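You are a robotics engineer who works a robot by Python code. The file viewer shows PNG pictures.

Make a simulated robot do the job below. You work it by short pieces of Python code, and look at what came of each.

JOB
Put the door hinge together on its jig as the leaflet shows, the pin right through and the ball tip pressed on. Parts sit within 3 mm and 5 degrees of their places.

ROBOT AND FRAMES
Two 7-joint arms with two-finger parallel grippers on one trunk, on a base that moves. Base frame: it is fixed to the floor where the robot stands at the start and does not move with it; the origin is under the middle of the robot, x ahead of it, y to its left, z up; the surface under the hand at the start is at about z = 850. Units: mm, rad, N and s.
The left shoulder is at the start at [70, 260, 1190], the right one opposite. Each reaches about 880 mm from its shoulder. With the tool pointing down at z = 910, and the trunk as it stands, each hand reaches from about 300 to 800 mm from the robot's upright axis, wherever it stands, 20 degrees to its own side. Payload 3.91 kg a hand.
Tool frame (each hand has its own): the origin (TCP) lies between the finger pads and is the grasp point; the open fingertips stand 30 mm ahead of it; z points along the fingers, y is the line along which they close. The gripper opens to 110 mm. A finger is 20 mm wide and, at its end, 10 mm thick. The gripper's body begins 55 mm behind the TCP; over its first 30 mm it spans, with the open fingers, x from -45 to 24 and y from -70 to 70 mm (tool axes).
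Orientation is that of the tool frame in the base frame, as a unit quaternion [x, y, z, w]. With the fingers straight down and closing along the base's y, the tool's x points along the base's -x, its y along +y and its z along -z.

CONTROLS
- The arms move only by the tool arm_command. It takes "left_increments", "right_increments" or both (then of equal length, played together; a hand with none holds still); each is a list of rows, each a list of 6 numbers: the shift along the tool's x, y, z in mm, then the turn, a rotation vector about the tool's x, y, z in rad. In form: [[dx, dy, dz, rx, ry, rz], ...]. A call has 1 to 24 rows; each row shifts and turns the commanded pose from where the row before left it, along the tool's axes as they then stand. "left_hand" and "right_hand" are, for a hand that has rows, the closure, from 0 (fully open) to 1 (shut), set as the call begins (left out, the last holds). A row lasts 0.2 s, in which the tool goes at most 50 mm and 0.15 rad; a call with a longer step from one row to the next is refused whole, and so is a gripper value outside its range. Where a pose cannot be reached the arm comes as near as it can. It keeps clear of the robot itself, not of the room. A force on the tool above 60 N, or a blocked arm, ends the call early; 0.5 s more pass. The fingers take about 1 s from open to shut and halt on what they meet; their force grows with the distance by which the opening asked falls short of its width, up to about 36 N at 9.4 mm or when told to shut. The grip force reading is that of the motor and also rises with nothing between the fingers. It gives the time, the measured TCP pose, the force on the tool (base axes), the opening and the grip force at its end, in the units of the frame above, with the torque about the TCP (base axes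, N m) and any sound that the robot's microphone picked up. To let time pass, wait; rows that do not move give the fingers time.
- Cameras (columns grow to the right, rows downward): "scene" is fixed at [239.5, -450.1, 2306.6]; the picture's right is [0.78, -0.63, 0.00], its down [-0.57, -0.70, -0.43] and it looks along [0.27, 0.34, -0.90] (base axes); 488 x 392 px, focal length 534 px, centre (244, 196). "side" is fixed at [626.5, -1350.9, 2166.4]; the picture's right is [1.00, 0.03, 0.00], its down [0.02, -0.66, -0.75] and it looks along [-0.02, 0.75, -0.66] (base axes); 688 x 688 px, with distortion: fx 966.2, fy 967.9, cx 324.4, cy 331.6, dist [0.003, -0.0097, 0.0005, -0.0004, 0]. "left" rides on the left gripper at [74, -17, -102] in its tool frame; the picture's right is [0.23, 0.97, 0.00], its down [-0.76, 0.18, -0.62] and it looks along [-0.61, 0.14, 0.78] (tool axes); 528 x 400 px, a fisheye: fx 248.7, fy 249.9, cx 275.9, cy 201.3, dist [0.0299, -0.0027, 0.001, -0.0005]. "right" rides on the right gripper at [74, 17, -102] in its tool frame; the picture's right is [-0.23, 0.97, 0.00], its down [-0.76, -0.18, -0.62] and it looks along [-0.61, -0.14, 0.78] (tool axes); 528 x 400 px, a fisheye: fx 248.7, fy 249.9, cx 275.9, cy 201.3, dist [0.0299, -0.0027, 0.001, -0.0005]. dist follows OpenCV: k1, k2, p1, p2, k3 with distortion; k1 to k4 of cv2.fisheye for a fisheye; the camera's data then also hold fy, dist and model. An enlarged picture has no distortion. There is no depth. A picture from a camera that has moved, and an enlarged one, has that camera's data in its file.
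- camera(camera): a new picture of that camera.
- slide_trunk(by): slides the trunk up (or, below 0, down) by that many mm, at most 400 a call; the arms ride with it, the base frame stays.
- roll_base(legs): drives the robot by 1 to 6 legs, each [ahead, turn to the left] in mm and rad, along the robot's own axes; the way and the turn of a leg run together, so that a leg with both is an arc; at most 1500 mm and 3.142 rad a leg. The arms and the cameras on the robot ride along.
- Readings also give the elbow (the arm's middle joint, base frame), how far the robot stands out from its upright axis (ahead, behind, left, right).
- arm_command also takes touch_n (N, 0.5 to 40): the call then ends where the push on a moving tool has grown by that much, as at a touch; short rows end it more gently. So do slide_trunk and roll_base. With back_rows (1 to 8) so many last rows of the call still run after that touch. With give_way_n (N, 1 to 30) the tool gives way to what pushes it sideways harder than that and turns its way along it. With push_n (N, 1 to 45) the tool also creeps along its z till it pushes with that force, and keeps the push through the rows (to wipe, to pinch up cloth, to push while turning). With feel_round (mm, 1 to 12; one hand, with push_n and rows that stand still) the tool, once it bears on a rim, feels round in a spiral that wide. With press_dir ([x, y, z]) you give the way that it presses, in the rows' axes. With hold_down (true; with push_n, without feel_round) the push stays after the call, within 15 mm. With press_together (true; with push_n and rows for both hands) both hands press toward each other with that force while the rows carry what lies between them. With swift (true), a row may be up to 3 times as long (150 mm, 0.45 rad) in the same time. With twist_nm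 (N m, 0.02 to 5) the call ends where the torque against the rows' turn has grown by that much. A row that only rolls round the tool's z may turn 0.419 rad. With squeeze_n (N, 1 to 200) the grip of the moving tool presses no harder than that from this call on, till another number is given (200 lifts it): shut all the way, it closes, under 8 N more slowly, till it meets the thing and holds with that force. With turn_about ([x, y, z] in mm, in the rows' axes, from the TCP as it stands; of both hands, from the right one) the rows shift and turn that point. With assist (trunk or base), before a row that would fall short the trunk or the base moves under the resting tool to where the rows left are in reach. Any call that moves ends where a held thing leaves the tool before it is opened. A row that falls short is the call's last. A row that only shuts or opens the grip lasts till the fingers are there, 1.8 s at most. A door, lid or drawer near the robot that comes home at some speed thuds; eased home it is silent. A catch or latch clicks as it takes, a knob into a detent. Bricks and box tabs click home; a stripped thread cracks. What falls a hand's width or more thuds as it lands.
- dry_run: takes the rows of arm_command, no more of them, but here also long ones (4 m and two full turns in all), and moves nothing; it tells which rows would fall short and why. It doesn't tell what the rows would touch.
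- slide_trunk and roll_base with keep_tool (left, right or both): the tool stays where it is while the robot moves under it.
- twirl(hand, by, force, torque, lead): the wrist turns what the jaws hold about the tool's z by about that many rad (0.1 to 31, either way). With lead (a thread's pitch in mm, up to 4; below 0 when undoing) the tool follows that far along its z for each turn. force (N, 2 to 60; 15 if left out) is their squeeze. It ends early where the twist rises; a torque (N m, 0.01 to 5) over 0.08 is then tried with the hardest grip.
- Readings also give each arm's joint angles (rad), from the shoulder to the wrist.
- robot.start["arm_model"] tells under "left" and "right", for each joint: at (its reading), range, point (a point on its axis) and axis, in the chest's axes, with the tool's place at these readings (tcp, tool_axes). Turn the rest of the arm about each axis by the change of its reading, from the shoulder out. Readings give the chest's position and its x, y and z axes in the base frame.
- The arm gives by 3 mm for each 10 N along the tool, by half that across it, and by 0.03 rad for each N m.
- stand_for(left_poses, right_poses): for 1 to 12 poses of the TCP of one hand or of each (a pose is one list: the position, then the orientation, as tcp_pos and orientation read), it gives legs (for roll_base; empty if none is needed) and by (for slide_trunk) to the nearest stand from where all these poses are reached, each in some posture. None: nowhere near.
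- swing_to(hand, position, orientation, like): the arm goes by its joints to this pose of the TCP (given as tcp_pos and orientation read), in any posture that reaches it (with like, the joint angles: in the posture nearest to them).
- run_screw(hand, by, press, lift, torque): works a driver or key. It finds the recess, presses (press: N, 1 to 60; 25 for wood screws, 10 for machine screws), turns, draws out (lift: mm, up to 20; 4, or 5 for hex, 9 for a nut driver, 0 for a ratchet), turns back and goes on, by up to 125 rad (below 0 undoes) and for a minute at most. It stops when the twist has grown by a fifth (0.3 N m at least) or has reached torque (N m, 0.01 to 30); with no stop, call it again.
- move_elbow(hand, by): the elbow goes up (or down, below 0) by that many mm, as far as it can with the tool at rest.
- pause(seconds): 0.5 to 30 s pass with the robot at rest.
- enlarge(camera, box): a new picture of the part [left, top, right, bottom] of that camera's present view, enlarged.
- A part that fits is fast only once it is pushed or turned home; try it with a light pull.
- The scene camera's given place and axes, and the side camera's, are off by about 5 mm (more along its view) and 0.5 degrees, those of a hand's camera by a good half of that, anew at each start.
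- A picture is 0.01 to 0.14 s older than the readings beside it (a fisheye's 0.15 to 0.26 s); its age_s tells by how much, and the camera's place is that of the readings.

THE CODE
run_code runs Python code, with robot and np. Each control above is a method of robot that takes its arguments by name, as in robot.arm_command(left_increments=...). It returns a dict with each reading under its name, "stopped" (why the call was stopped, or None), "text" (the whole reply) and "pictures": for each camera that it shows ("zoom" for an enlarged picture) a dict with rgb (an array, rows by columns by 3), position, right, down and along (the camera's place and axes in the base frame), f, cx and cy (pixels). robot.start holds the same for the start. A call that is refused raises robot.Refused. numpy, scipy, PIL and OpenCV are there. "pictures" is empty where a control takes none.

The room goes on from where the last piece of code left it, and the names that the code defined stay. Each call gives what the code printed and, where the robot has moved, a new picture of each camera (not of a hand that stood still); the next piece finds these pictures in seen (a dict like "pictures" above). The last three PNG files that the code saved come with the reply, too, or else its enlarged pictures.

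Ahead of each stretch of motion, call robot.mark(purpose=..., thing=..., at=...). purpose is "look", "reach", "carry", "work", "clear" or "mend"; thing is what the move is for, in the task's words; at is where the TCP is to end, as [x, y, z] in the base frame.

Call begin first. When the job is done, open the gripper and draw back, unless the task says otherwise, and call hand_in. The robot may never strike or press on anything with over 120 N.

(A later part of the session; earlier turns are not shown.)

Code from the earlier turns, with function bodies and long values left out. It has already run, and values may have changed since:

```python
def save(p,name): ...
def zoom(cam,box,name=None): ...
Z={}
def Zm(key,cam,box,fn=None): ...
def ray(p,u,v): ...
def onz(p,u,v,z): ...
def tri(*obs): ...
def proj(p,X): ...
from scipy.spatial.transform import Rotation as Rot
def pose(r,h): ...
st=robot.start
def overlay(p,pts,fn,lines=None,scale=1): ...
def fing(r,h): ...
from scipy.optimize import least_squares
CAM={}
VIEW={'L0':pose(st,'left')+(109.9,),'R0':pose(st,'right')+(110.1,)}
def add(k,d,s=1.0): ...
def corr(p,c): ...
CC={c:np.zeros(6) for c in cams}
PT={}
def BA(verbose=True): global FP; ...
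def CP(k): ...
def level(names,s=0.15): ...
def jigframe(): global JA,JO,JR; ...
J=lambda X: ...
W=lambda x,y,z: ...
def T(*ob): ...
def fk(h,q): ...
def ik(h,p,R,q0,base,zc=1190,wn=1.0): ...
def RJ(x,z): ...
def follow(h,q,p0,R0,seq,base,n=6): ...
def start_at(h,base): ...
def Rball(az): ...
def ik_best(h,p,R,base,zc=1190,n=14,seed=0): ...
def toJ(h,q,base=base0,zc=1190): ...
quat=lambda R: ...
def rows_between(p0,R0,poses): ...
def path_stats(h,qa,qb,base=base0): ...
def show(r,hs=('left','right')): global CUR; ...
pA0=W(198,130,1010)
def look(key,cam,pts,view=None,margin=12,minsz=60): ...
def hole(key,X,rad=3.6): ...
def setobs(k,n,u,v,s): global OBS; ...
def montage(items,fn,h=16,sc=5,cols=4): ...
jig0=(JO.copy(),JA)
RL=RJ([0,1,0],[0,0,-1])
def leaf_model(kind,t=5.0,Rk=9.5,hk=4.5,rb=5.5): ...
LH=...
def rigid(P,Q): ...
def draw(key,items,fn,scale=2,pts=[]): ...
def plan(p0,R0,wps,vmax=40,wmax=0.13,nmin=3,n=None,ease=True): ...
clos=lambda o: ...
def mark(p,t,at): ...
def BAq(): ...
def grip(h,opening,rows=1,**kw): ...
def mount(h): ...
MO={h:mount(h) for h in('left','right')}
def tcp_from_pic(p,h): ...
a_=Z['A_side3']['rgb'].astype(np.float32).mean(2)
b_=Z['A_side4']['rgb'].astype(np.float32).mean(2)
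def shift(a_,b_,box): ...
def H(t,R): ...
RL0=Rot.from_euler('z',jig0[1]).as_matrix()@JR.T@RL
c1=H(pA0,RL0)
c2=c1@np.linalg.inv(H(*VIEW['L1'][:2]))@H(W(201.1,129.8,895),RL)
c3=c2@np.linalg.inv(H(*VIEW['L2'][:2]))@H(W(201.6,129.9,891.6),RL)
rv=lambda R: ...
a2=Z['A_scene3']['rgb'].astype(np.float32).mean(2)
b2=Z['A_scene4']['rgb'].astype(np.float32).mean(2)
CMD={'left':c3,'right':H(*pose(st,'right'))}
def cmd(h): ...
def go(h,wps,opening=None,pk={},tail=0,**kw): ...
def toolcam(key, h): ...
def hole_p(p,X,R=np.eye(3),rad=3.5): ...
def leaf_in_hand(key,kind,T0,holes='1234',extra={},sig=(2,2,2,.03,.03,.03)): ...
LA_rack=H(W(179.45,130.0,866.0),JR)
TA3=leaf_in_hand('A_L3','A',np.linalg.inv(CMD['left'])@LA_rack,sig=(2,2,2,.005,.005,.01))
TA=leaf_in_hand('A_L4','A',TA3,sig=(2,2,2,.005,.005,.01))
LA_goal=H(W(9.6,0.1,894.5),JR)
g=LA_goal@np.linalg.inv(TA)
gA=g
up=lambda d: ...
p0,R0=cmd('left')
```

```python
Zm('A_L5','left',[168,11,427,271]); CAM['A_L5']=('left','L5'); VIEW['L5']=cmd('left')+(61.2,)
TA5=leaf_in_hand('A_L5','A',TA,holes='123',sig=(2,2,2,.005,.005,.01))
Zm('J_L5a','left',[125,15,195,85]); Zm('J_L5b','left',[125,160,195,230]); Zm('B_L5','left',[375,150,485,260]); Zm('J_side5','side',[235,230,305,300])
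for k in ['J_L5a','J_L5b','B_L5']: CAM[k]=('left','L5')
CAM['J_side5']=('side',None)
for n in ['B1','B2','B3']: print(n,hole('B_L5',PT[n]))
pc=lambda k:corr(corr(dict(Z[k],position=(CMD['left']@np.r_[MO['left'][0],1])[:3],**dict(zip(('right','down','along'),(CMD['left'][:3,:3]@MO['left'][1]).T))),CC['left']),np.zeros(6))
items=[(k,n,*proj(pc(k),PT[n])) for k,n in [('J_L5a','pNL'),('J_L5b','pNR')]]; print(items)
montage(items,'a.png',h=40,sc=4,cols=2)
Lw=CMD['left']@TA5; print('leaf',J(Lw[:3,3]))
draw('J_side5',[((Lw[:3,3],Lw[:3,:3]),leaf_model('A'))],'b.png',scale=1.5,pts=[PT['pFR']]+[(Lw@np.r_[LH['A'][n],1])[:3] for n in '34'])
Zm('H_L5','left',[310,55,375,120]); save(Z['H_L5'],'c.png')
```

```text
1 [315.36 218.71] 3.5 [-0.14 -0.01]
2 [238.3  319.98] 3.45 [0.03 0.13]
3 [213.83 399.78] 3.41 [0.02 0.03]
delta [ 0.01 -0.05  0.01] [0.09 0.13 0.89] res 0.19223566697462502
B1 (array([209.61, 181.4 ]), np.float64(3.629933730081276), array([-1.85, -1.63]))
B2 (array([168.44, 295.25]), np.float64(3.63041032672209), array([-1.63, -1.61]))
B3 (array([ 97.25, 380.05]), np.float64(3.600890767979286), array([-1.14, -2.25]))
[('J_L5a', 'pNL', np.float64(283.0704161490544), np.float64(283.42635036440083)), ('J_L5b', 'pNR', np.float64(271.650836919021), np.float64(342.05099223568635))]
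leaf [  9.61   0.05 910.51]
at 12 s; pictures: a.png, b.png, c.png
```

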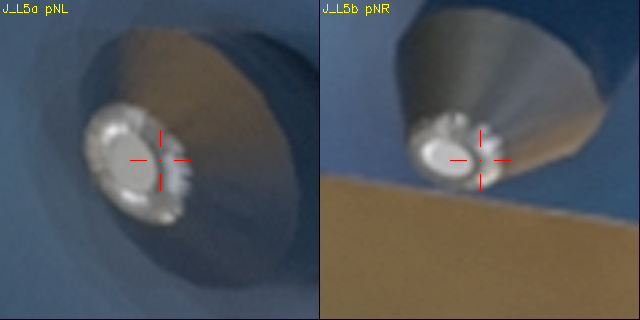

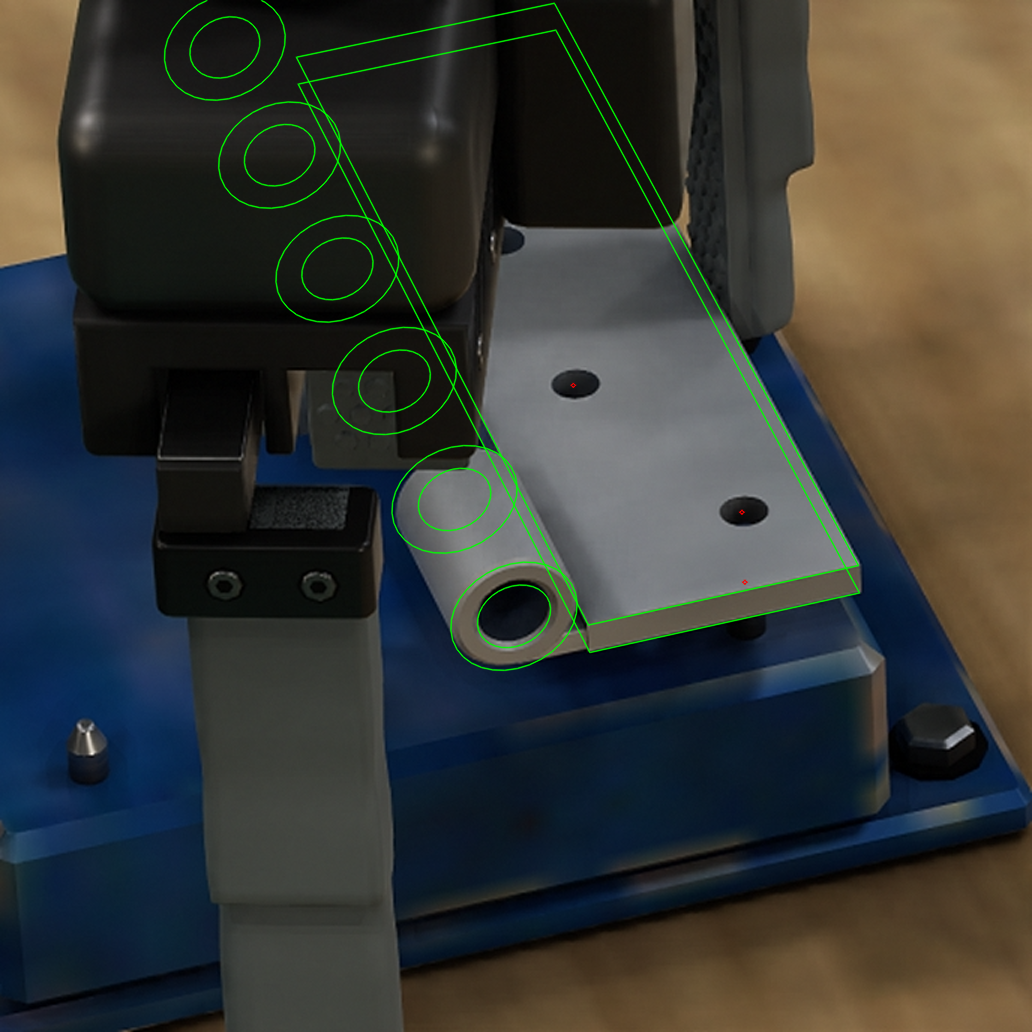

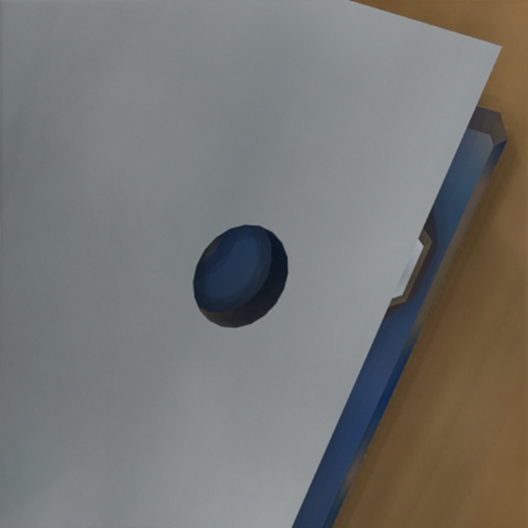

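```python
tg=gA[:3,3]+JR@np.array([-0.4,0,-2.5])
r=go('left',[(tg+up(11),gA[:3,:3]),(tg,gA[:3,:3])],pk=dict(n=6),touch_n=8)
print(r['text'][-600:])
```

```text
t 13.5 stopped None
left J [ 32.59  -0.88 919.6 ] x [0. 1. 0.] z [-0.  0. -1.] F(J) [0.43 1.12 0.9 ] Tq(J) [-0.09  0.02 -0.06] open 61.2 36.7 q [ 1.92  0.87 -2.11  2.1  -1.23  0.06  1.54]
left joints allow a turn about the tool's z of: [4.538, -1.396] chest [0.2, -0.9, 1186.7]
p_pos: [455.5, 35.8, 1106.0]
right_orientation: [0.001, 1.0, 0.0, 0.0]
right_ft_force: [-0.3, -1.0, 0.3]
right_torque: [-0.02, -0.02, -0.02]
right_opening: 110.1
right_grasp_force: 0.1
right_joint angles: [2.166, -0.08, -1.758, 1.599, -1.312, 0.586, -3.012]
right_elbow: [380.8, -200.9, 1392.8]
left joints allow a turn about the tool's z of: [4.538, -1.396]
trunk travel left (down, up): [-700.0, 240.0]
robot x, y, heading: [-0.4, 2.1, -0.001]
stands out: [505.0, 284.0, 610.0, 323.0]
chest position: [0.2, -0.9, 1186.7]
chest axes: [[1.0, 0.0, 0.0001], [0.0, 1.0, -0.0001], [-0.0001, 0.0001, 1.0]]
at 14 s; pictures: scene, left, side
```

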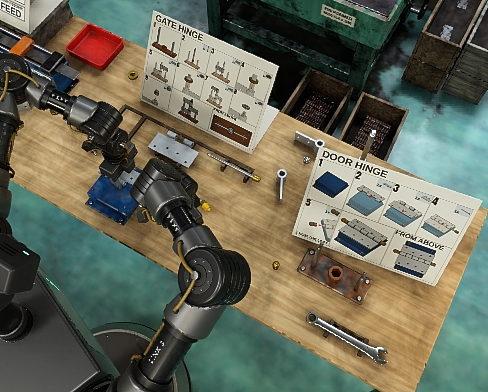

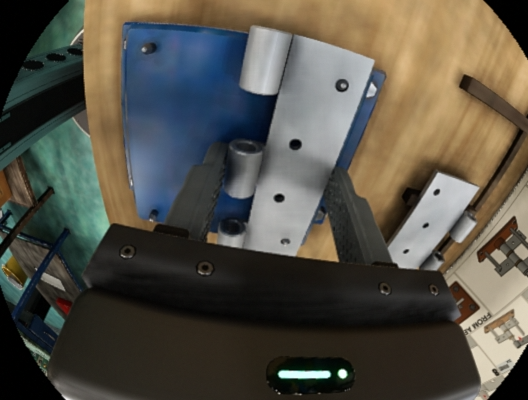

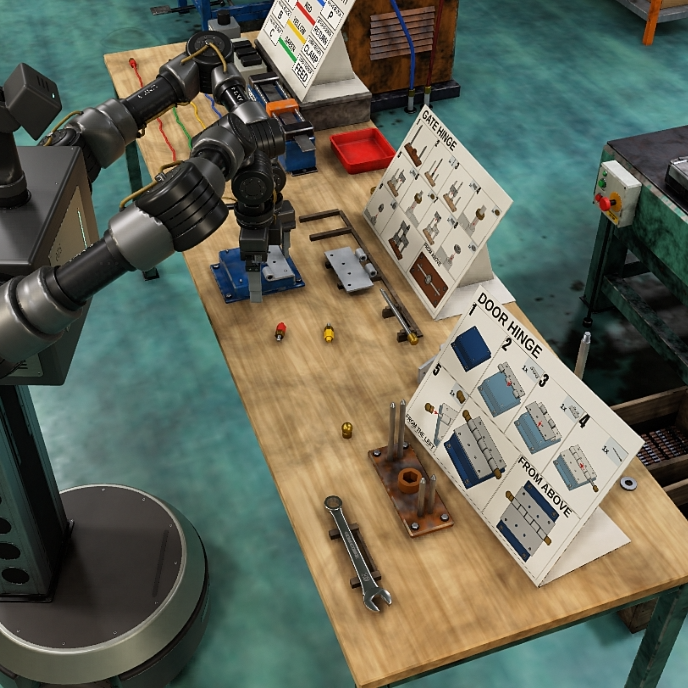

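```python
Zm('J_side6','side',[250,245,305,300]); CAM['J_side6']=('side',None)
Lw=CMD['left']@TA5; print('leaf cmd',J(Lw[:3,3]))
for n in '34':
    h_=hole('J_side6',(Lw@np.r_[LH['A'][n],1])[:3]); print(n,h_)
    if n=='3':
        s=least_squares(lambda d:proj(CP('J_side6'),W(9.6+26+d[0],0.1-19,d[1]))-h_[0],[0,894]); print('dx,z',s.x)
p=dict(Z['J_side6']); p['rgb']=255*(p['rgb']/255.)**.7; overlay(p,[],'a.png',scale=1.5)
Zm('H_L6','left',[310,55,375,120]); save(Z['H_L6'],'b.png')
```

```text
leaf cmd [  9.21   0.05 892.01]
3 (array([302.55, 212.83]), np.float64(3.5678057107305574), array([  1.73, -11.69]))
dx,z [  0.06 894.43]
4 (array([444.38, 320.78]), np.float64(3.577711922164318), array([  1.29, -11.75]))
at 14 s; pictures: a.png, b.png
```

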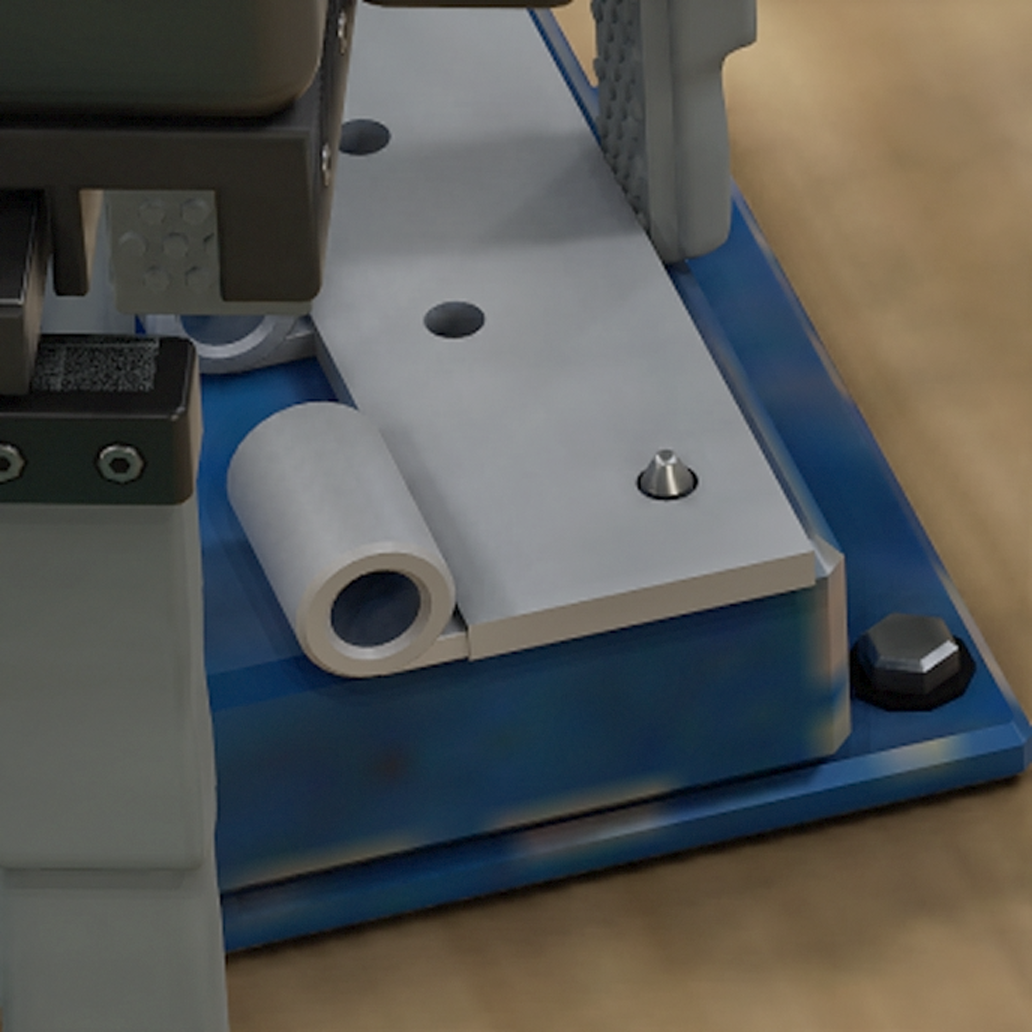

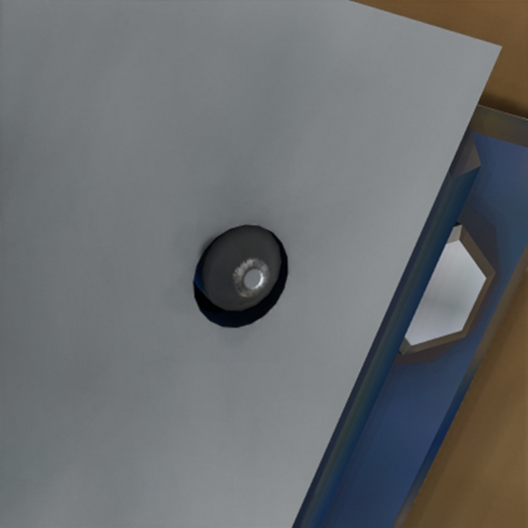

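```python
for k,u,v in [('B_side',219,468),('B_side',239,501),('B_side',99,264),('B_side',117,295),('B_side',655,404),('B_side',637,376),('B_scene',108,238),('B_scene',134,249),('B_left',316,148),('B_left',349,145)]:
    print(k,u,v,J(onz(CP(k),u,v,861)))
for n in ['B1','B2','B3','B4','BNL','BNR','BFL','BFR']: print(n,J(PT[n]))
th=np.radians(4.3); RB=RJ([0,1,0],[np.sin(th),0,-np.cos(th)])
p0,R0=cmd('left')
print(robot.dry_run(left_increments=rows_between(p0,R0,[(p0+up(40),R0),(W(202,-85,940),RB),(W(202,-85,895),RB),(W(-23,-25,950),RB),(W(-23,-25,923),RB)]))['text'])
```

```text
B_side 219 468 [154.81 -94.61 861.  ]
B_side 239 501 [ 154.95 -107.18  861.  ]
B_side 99 264 [154.67 -14.74 861.  ]
B_side 117 295 [154.64 -27.14 861.  ]
B_side 655 404 [ 254.28 -106.36  861.  ]
B_side 637 376 [254.3  -95.49 861.  ]
B_scene 108 238 [154.16 -14.95 861.  ]
B_scene 134 249 [155.16 -27.16 861.  ]
B_left 316 148 [154.57 -24.47 861.  ]
B_left 349 145 [154.98 -13.5  861.  ]
B1 [174.57  -2.83 865.88]
B2 [188.58 -40.76 865.85]
B3 [188.55 -78.85 865.97]
B4 [ 174.6  -116.81  865.96]
BNL [162.9   15.01 865.87]
BNR [ 162.79 -134.88  866.01]
BFL [223.84  14.97 865.78]
BFR [ 223.96 -134.57  865.7 ]
every row is in reach
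at 14 s; pictures: scene, side
```

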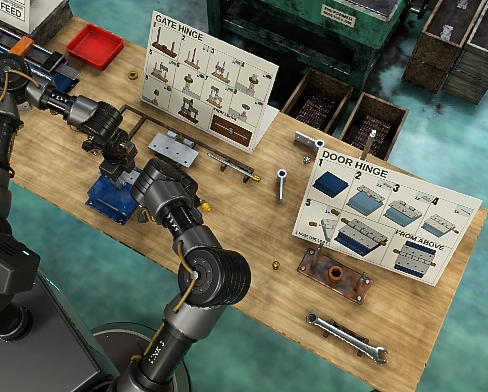

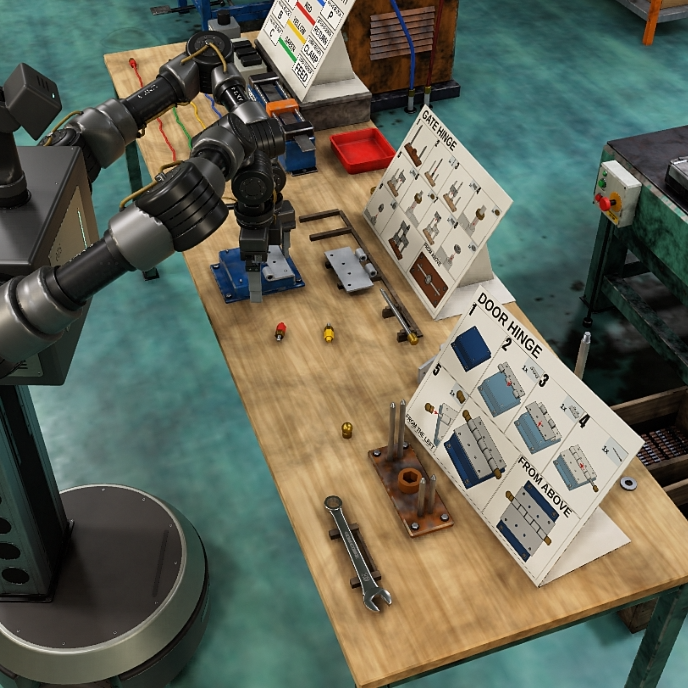

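```python
p0,R0=cmd('left')
mark('clear','three-knuckle hinge leaf',p0+up(30))
r=go('left',[(p0+up(1.2),R0)],opening=96,pk=dict(n=1),tail=1)
if r['left_opening']>72:
    pB=W(202.3,-84,894.7)
    mark('reach','two-knuckle hinge leaf',pB)
    p0,R0=cmd('left')
    r=go('left',[(p0+up(30),R0),(W(75,-20,962),R0),(W(185,-76,948),RB),(pB+up(25),RB),(pB+up(1.5),RB)],pk=dict(vmax=28))
```

```text
t 14.4 stopped None
left J [ 31.42  -1.39 919.7 ] x [0. 1. 0.] z [-0.  0. -1.] F(J) [ 0.88 -0.23  2.7 ] Tq(J) [-0.01  0.09  0.02] open 96.0 0.0 q [ 1.92  0.87 -2.11  2.1  -1.23  0.06  1.54]
left joints allow a turn about the tool's z of: [4.538, -1.396] chest [0.4, -0.9, 1186.6]
t 17.2 stopped None
left J [202.5  -84.68 895.4 ] x [0. 1. 0.] z [ 0.07  0.   -1.  ] F(J) [ 0.75 -0.29 -0.3 ] Tq(J) [ 0.01  0.02 -0.03] open 96.0 0.0 q [ 1.76  0.5  -2.13  1.26 -1.13  0.23  1.15]
left joints allow a turn about the tool's z of: [4.363, -1.92] chest [0.2, -1.3, 1192.4]
at 17 s; pictures: scene, left, side
```

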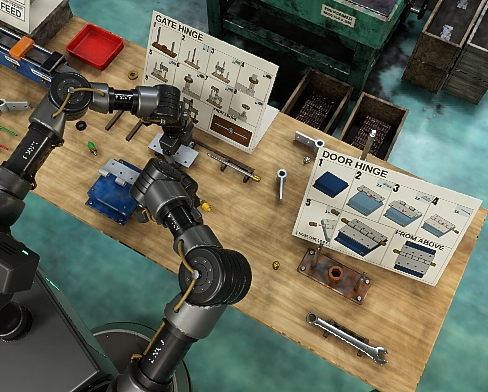

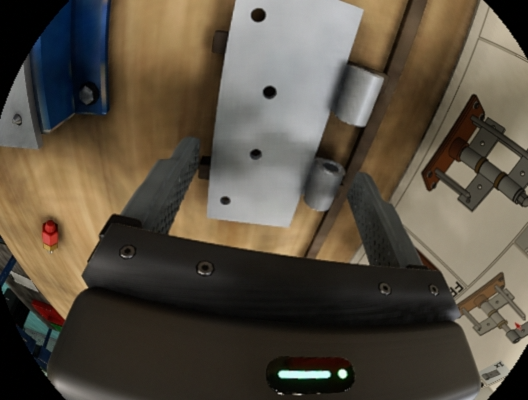

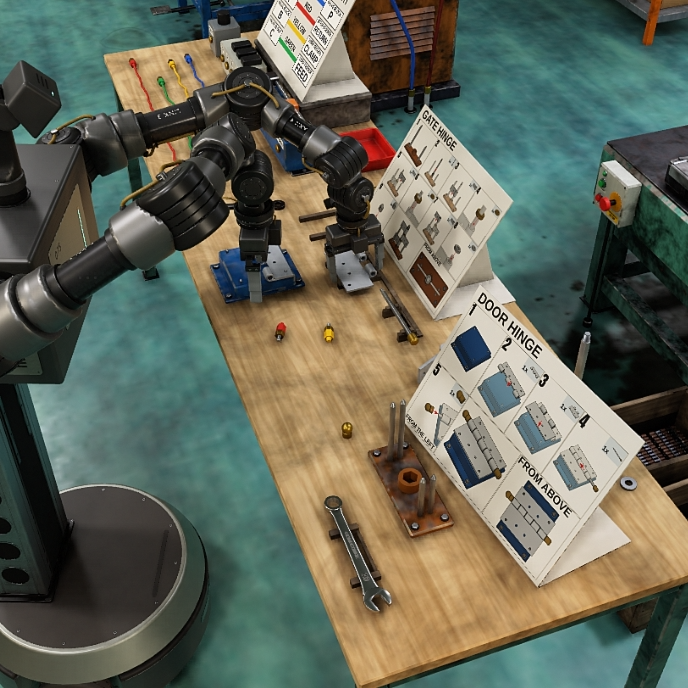

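```python
Zm('B_L7','left',[170,0,410,240]); CAM['B_L7']=('left','L7'); VIEW['L7']=cmd('left')+(96,)
LB_rack=H(W(234.6,-59.85,865.95),JR)
TB0=leaf_in_hand('B_L7','B',np.linalg.inv(CMD['left'])@LB_rack,sig=(2,2,2,.005,.005,.01))
Zm('B_side7','side',[322,245,392,315]); CAM['B_side7']=('side',None)
Zm('B_scene7','scene',[145,125,205,173]); CAM['B_scene7']=('scene',None)
def fingc(h,op,dy=-0.9,zt=30.65):
    t,R=cmd(h); o=op/2+0.7; ls=[]
    for s in(-1,1):
        ls.append([t+R@np.array(v) for v in [(10,dy+s*o,10),(10,dy+s*o,zt),(-10,dy+s*o,zt),(-10,dy+s*o,10)]])
    return ls
p=CP('B_side7'); p['rgb']=255*(p['rgb']/255.)**.7; overlay(p,[],'a.png',fingc('left',96),scale=1.5)
p=CP('B_scene7'); p['rgb']=255*(p['rgb']/255.)**.7; overlay(p,[],'b.png',fingc('left',96),scale=2)
Zm('J_side7','side',[250,245,305,300]); CAM['J_side7']=('side',None)
for n in '23':
    X=W(9.6+LH['A'][n][0],0.1+LH['A'][n][1],894.4); h_=hole('J_side7',X); print(n,h_)
save(Z['J_side7'],'c.png')
```

```text
1 [192.51 101.6 ] 3.41 [-0.8   2.22]
2 [215.69 274.53] 3.55 [-0.83 -2.63]
3 [194.1  381.14] 3.54 [-0.18 -4.53]
4 [145.51 454.63] 3.52 [ 0.84 -5.18]
delta [-0.02 -0.14 -3.67] [ 0.11 -0.96  1.6 ] res 1.8338930140752372
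2 (array([240.24,  93.94]), np.float64(3.5074737170849284), array([1.25, 2.75]))
3 (array([302.82, 215.67]), np.float64(3.5525188056492154), array([0.62, 2.61]))
at 17 s; pictures: a.png, b.png, c.png
```

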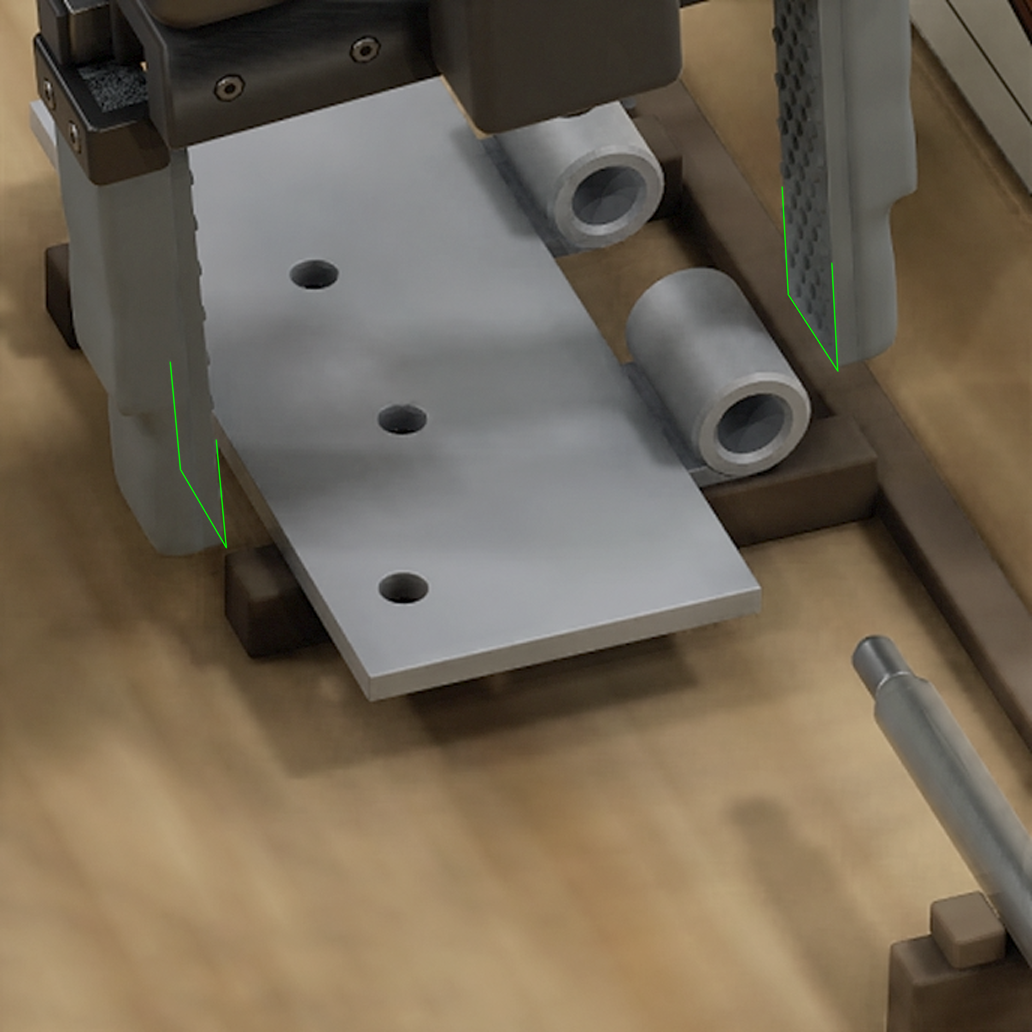

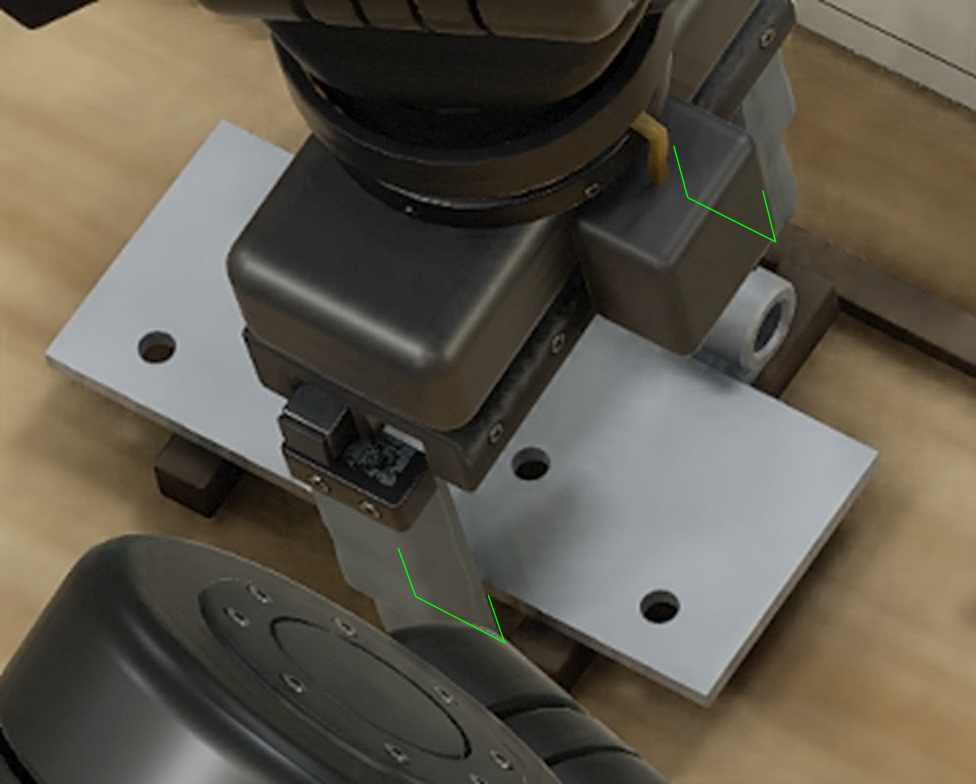

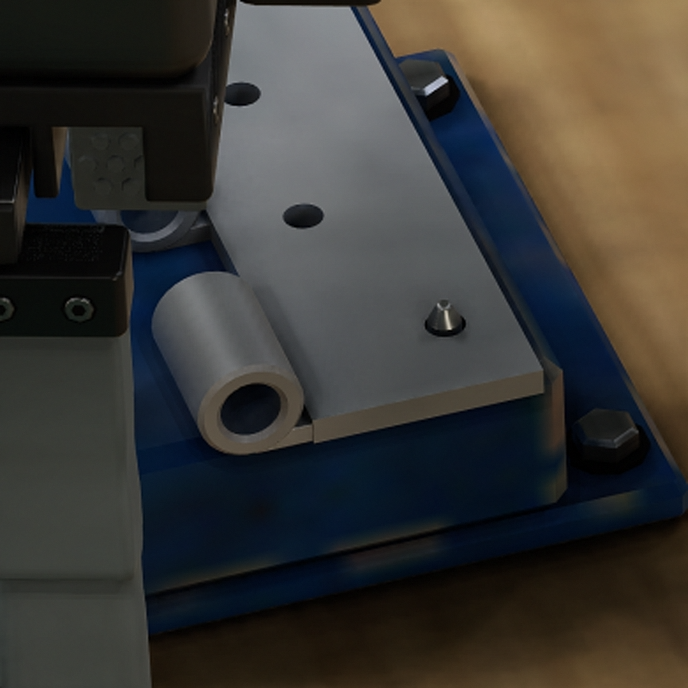

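```python
r=robot.pause(seconds=0.5); show(r,('left',))
Zm('B_L7','left',[170,0,410,240])
TB0=leaf_in_hand('B_L7','B',np.linalg.inv(CMD['left'])@LB_rack,sig=(2,2,2,.005,.005,.01))
Zm('B_side7','side',[322,245,392,315])
p=CP('B_side7'); p['rgb']=255*(p['rgb']/255.)**.7; overlay(p,[],'a.png',fingc('left',96),scale=1.5)
t,R=tcp_from_pic(Z['B_L7'],'left'); print(J(t),J(cmd('left')[0]))
```

```text
t 17.7 stopped None
left J [202.46 -84.78 895.7 ] x [0. 1. 0.] z [ 0.07  0.   -1.  ] F(J) [-0.46 -0.36 -0.5 ] Tq(J) [ 0.01 -0.    0.02] open 96.0 0.1 q [ 1.76  0.5  -2.13  1.26 -1.13  0.23  1.15]
 chest [0.1, -1.2, 1192.4]
1 [191.61  99.98] 3.49 [-1.7  0.6]
2 [215.3  276.61] 3.64 [-1.23 -0.55]
3 [193.38 384.72] 3.6 [-0.91 -0.96]
4 [144.22 458.78] 3.56 [-0.44 -1.02]
delta [-0.31 -0.08 -0.82] [-0.3  -0.13  1.19] res 0.4109993332756225
[200.82 -83.18 896.65] [202.3 -84.  896.2]
at 18 s; pictures: scene, side, a.png
```

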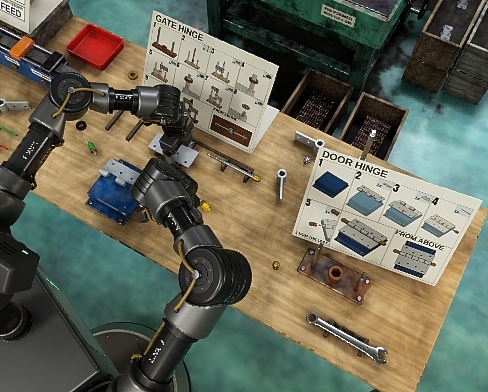

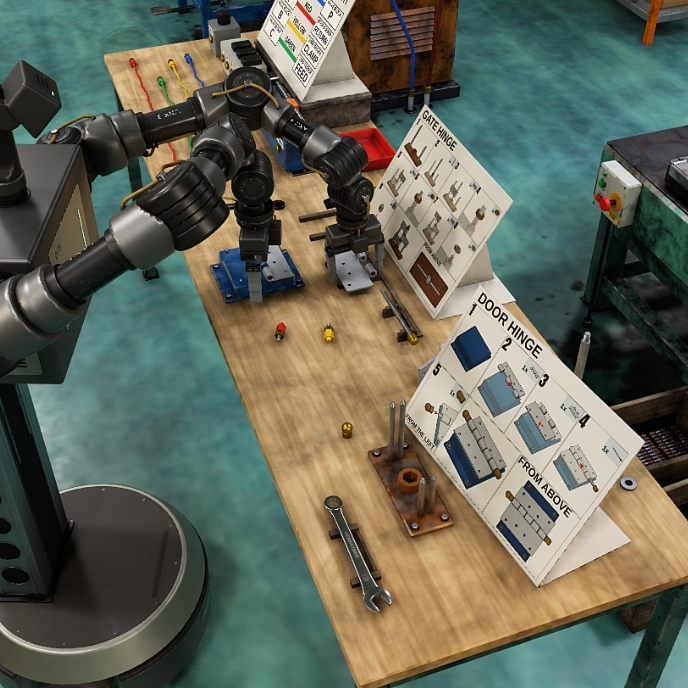

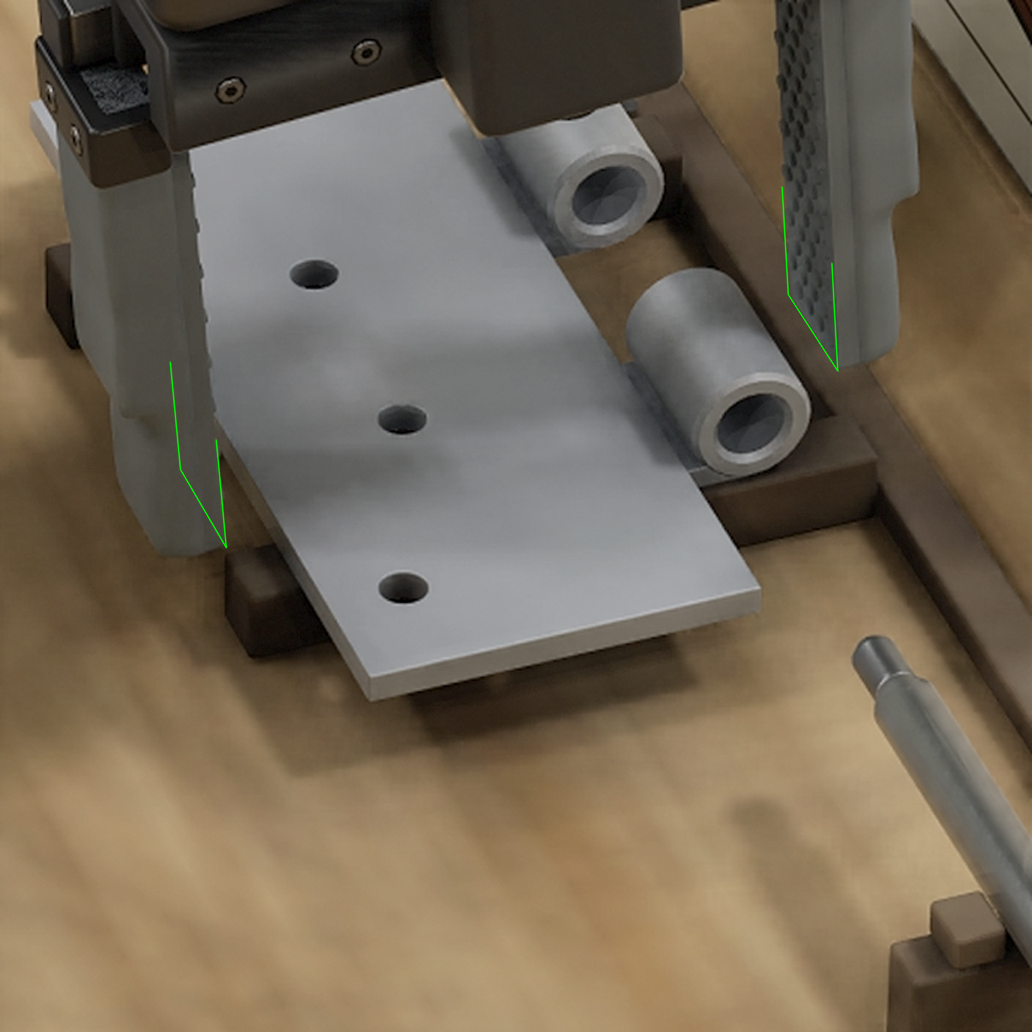

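```python
p0,R0=cmd('left')
r=go('left',[(p0+JR@np.array([-0.2,0,-1.4]),R0)],pk=dict(n=1))
r=grip('left',0)
Zm('B_L8','left',[170,0,410,240]); CAM['B_L8']=('left',None)
TB=leaf_in_hand('B_L8','B',np.linalg.inv(CMD['left'])@LB_rack,sig=(2,2,2,.01,.005,.01))
Zm('B_side8','side',[322,245,392,315]); p=dict(Z['B_side8']); p['rgb']=255*(p['rgb']/255.)**.7; overlay(p,[],'a.png',scale=1.5)
```

```text
t 18.2 stopped None
left J [202.59 -84.72 895.3 ] x [0. 1. 0.] z [ 0.07  0.   -1.  ] F(J) [ 0.81 -0.96 -0.2 ] Tq(J) [ 0.03 -0.02 -0.02] open 96.0 0.1 q [ 1.75  0.5  -2.13  1.26 -1.13  0.23  1.15]
left joints allow a turn about the tool's z of: [4.363, -1.92] chest [-0.0, -1.2, 1192.4]
t 19.3 stopped None
left J [202.44 -84.55 895.1 ] x [0.01 1.   0.  ] z [ 0.07  0.   -1.  ] F(J) [-1.06 -1.09  1.4 ] Tq(J) [0.09 0.24 0.05] open 81.7 36.1 q [ 1.75  0.5  -2.13  1.26 -1.14  0.23  1.14]
left joints allow a turn about the tool's z of: [4.363, -1.92] chest [0.1, -1.3, 1192.4]
1 [194.93  99.3 ] 3.42 [0.74 0.08]
2 [217.54 276.53] 3.63 [ 0.12 -2.07]
3 [194.76 384.79] 3.56 [-0.12 -2.88]
4 [144.94 458.94] 3.54 [ 0.08 -3.1 ]
delta [ 0.03 -0.02 -1.87] [-1.28 -0.39 -2.73] res 0.937178542594099
at 19 s; pictures: scene, left, side, a.png
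```

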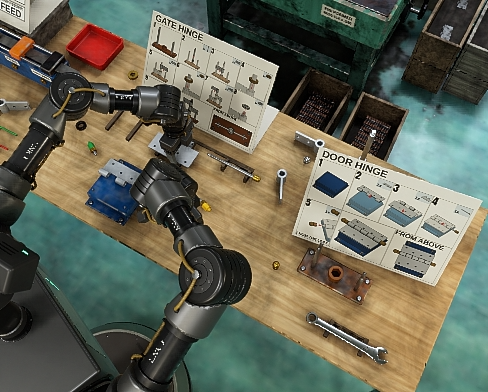

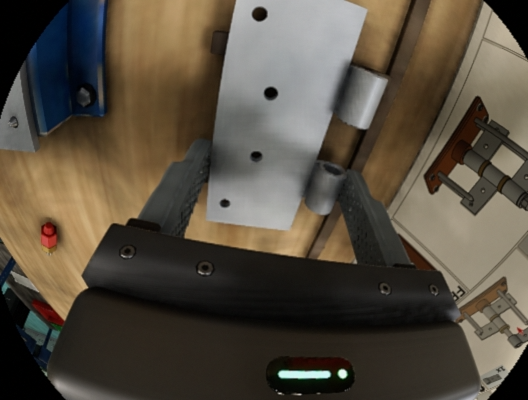

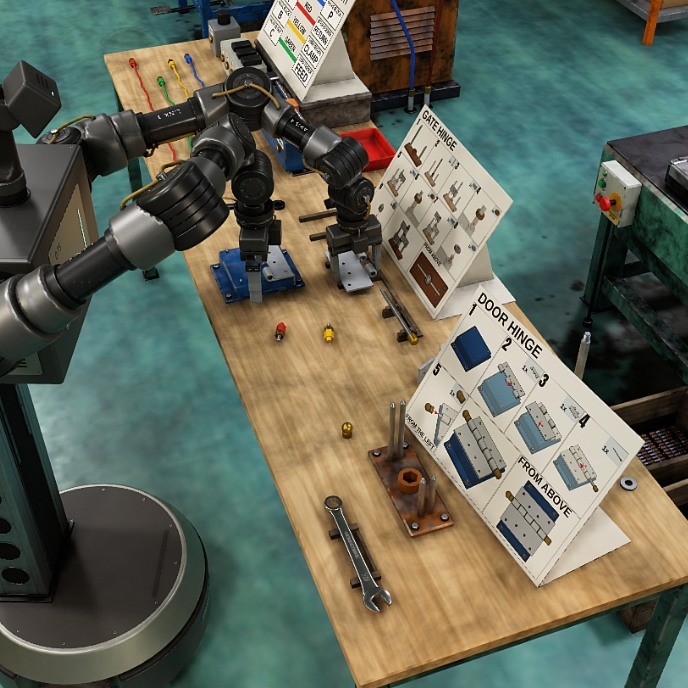

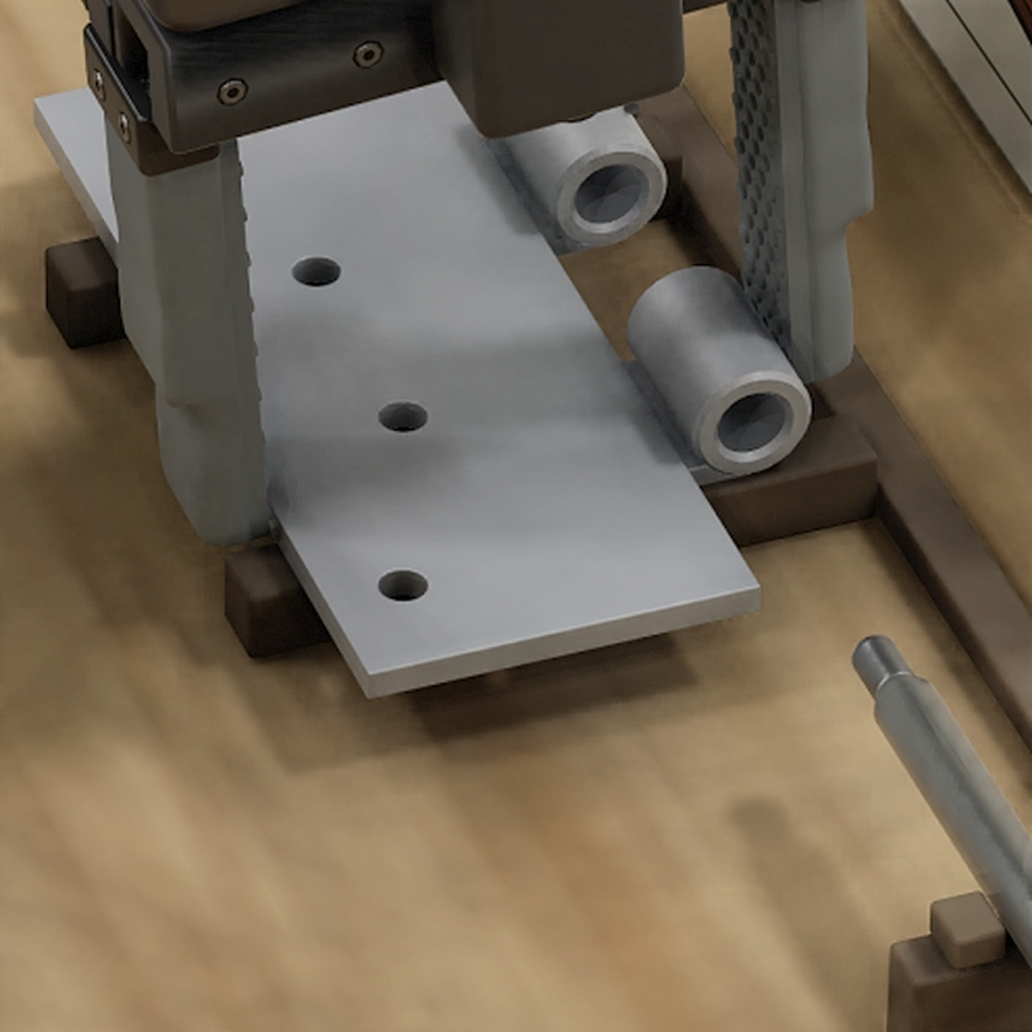

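```python
LB_goal=H(W(9.6,0.1,893.85),JR)
gB=LB_goal@np.linalg.inv(TB); print(J(gB[:3,3]),1000*Rot.from_matrix(RB.T@gB[:3,:3]).as_rotvec())
mark('carry','two-knuckle hinge leaf',gB[:3,3])
p0,R0=cmd('left')
r=go('left',[(p0+up(25),R0),(W(170,-74,955),R0),(W(15,-34,965),gB[:3,:3]),(gB[:3,3]+up(26),gB[:3,:3])],pk=dict(vmax=24),tail=2)
Zm('B_L9','left',[170,0,410,240]); CAM['B_L9']=('left',None)
TB9=leaf_in_hand('B_L9','B',TB,sig=(2,2,2,.02,.02,.01))
save(Z['B_L9'],'a.png')
```

```text
[-22.85 -24.16 924.56] [ 0.39  1.48 -2.62]
t 22.8 stopped None
left J [-23.35 -24.93 950.4 ] x [-0.01  1.    0.  ] z [ 0.07  0.   -1.  ] F(J) [-0.84  0.32 -4.9 ] Tq(J) [-0.11 -0.   -0.01] open 81.7 35.7 q [ 1.97  0.81 -2.05  2.37 -1.27 -0.01  1.88]
left joints allow a turn about the tool's z of: [4.887, -1.047] chest [0.6, 0.8, 1192.7]
1 [194.79  98.28] 3.65 [-0.19 -0.98]
2 [217.39 276.48] 3.63 [-0.02 -0.05]
3 [194.73 384.97] 3.61 [-0.08  0.1 ]
4 [144.92 458.91] 3.59 [-0.06 -0.  ]
delta [-0.05  0.15  0.36] [4.26 0.69 0.41] res 0.21289817479091502
at 23 s; pictures: scene, left, side, a.png
```

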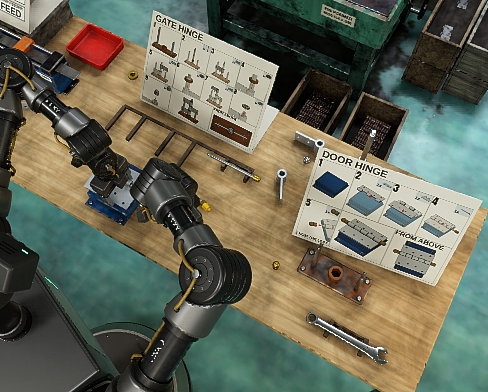

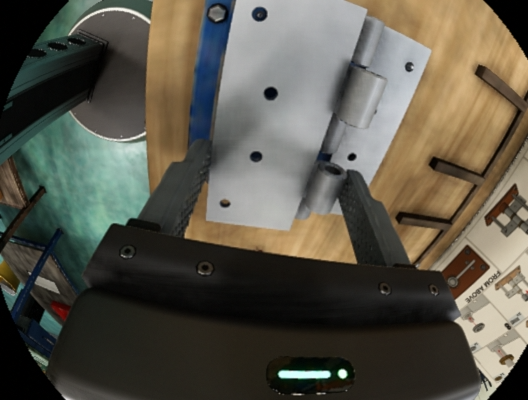

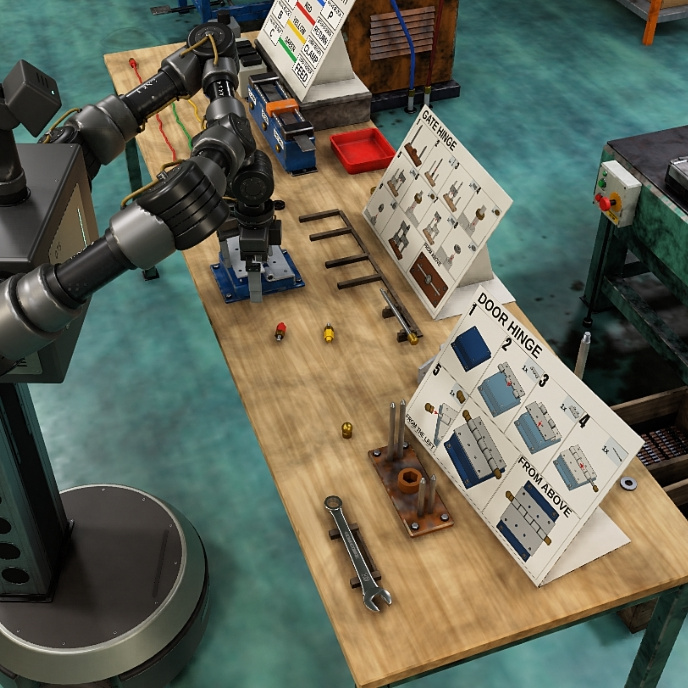

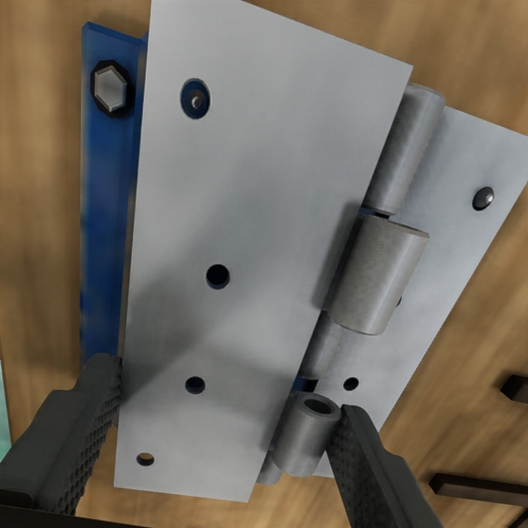

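```python
def cmdcam(key,h,T=None):
    T=CMD[h] if T is None else T; p=toolcam(key,h); q=dict(p)
    q['position']=(T@np.r_[p['position'],1])[:3]
    for k in('right','down','along'): q[k]=T[:3,:3]@p[k]
    return q
Zm('K1','left',[235,0,285,50]); Zm('K2','left',[340,40,430,130]); Zm('K3','left',[310,130,380,200])
LA_jig=H(W(9.65,0.1,893.85),JR)
Lw=CMD['left']@TB9; print('B cmd',J(Lw[:3,3]),1000*Rot.from_matrix(JR.T@Lw[:3,:3]).as_rotvec())
for k,n in [('K2','1'),('K3','3')]:
    p=cmdcam(k,'left'); X=(LA_jig@np.r_[LH['A'][n],1])[:3]; c,r_,d=hole_p(p,X); print(k,n,c,r_,d,'offset',J(onz(p,*c,X[2]))-J(X))
p=cmdcam('K1','left'); print(proj(p,PT['pNL']))
overlay(p,[PT['pNL']],'a.png')
ml=lambda T,kind:[[(T@np.r_[v,1])[:3] for v in l] for l in leaf_model(kind)]
overlay(cmdcam('K2','left'),[PT['pFL']],'b.png',ml(LA_jig,'A')+ml(Lw,'B'),scale=2)
Zm('J_side9','side',[215,235,305,305]); CAM['J_side9']=('side',None); overlay(CP('J_side9'),[],'c.png',ml(Lw,'B'),scale=1.5)
```

```text
B cmd [  9.55   0.25 920.21] [4.26 0.69 0.41]
K2 1 [361.82 194.07] 3.564429858881973 [3.25 2.98] offset [ 0.71 -0.21  0.  ]
K3 3 [301.15 220.25] 3.5307779416833824 [-0.7  -0.17] offset [-0.08  0.    0.  ]
[263.12 192.99]
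at 23 s; pictures: a.png, b.png, c.png
```

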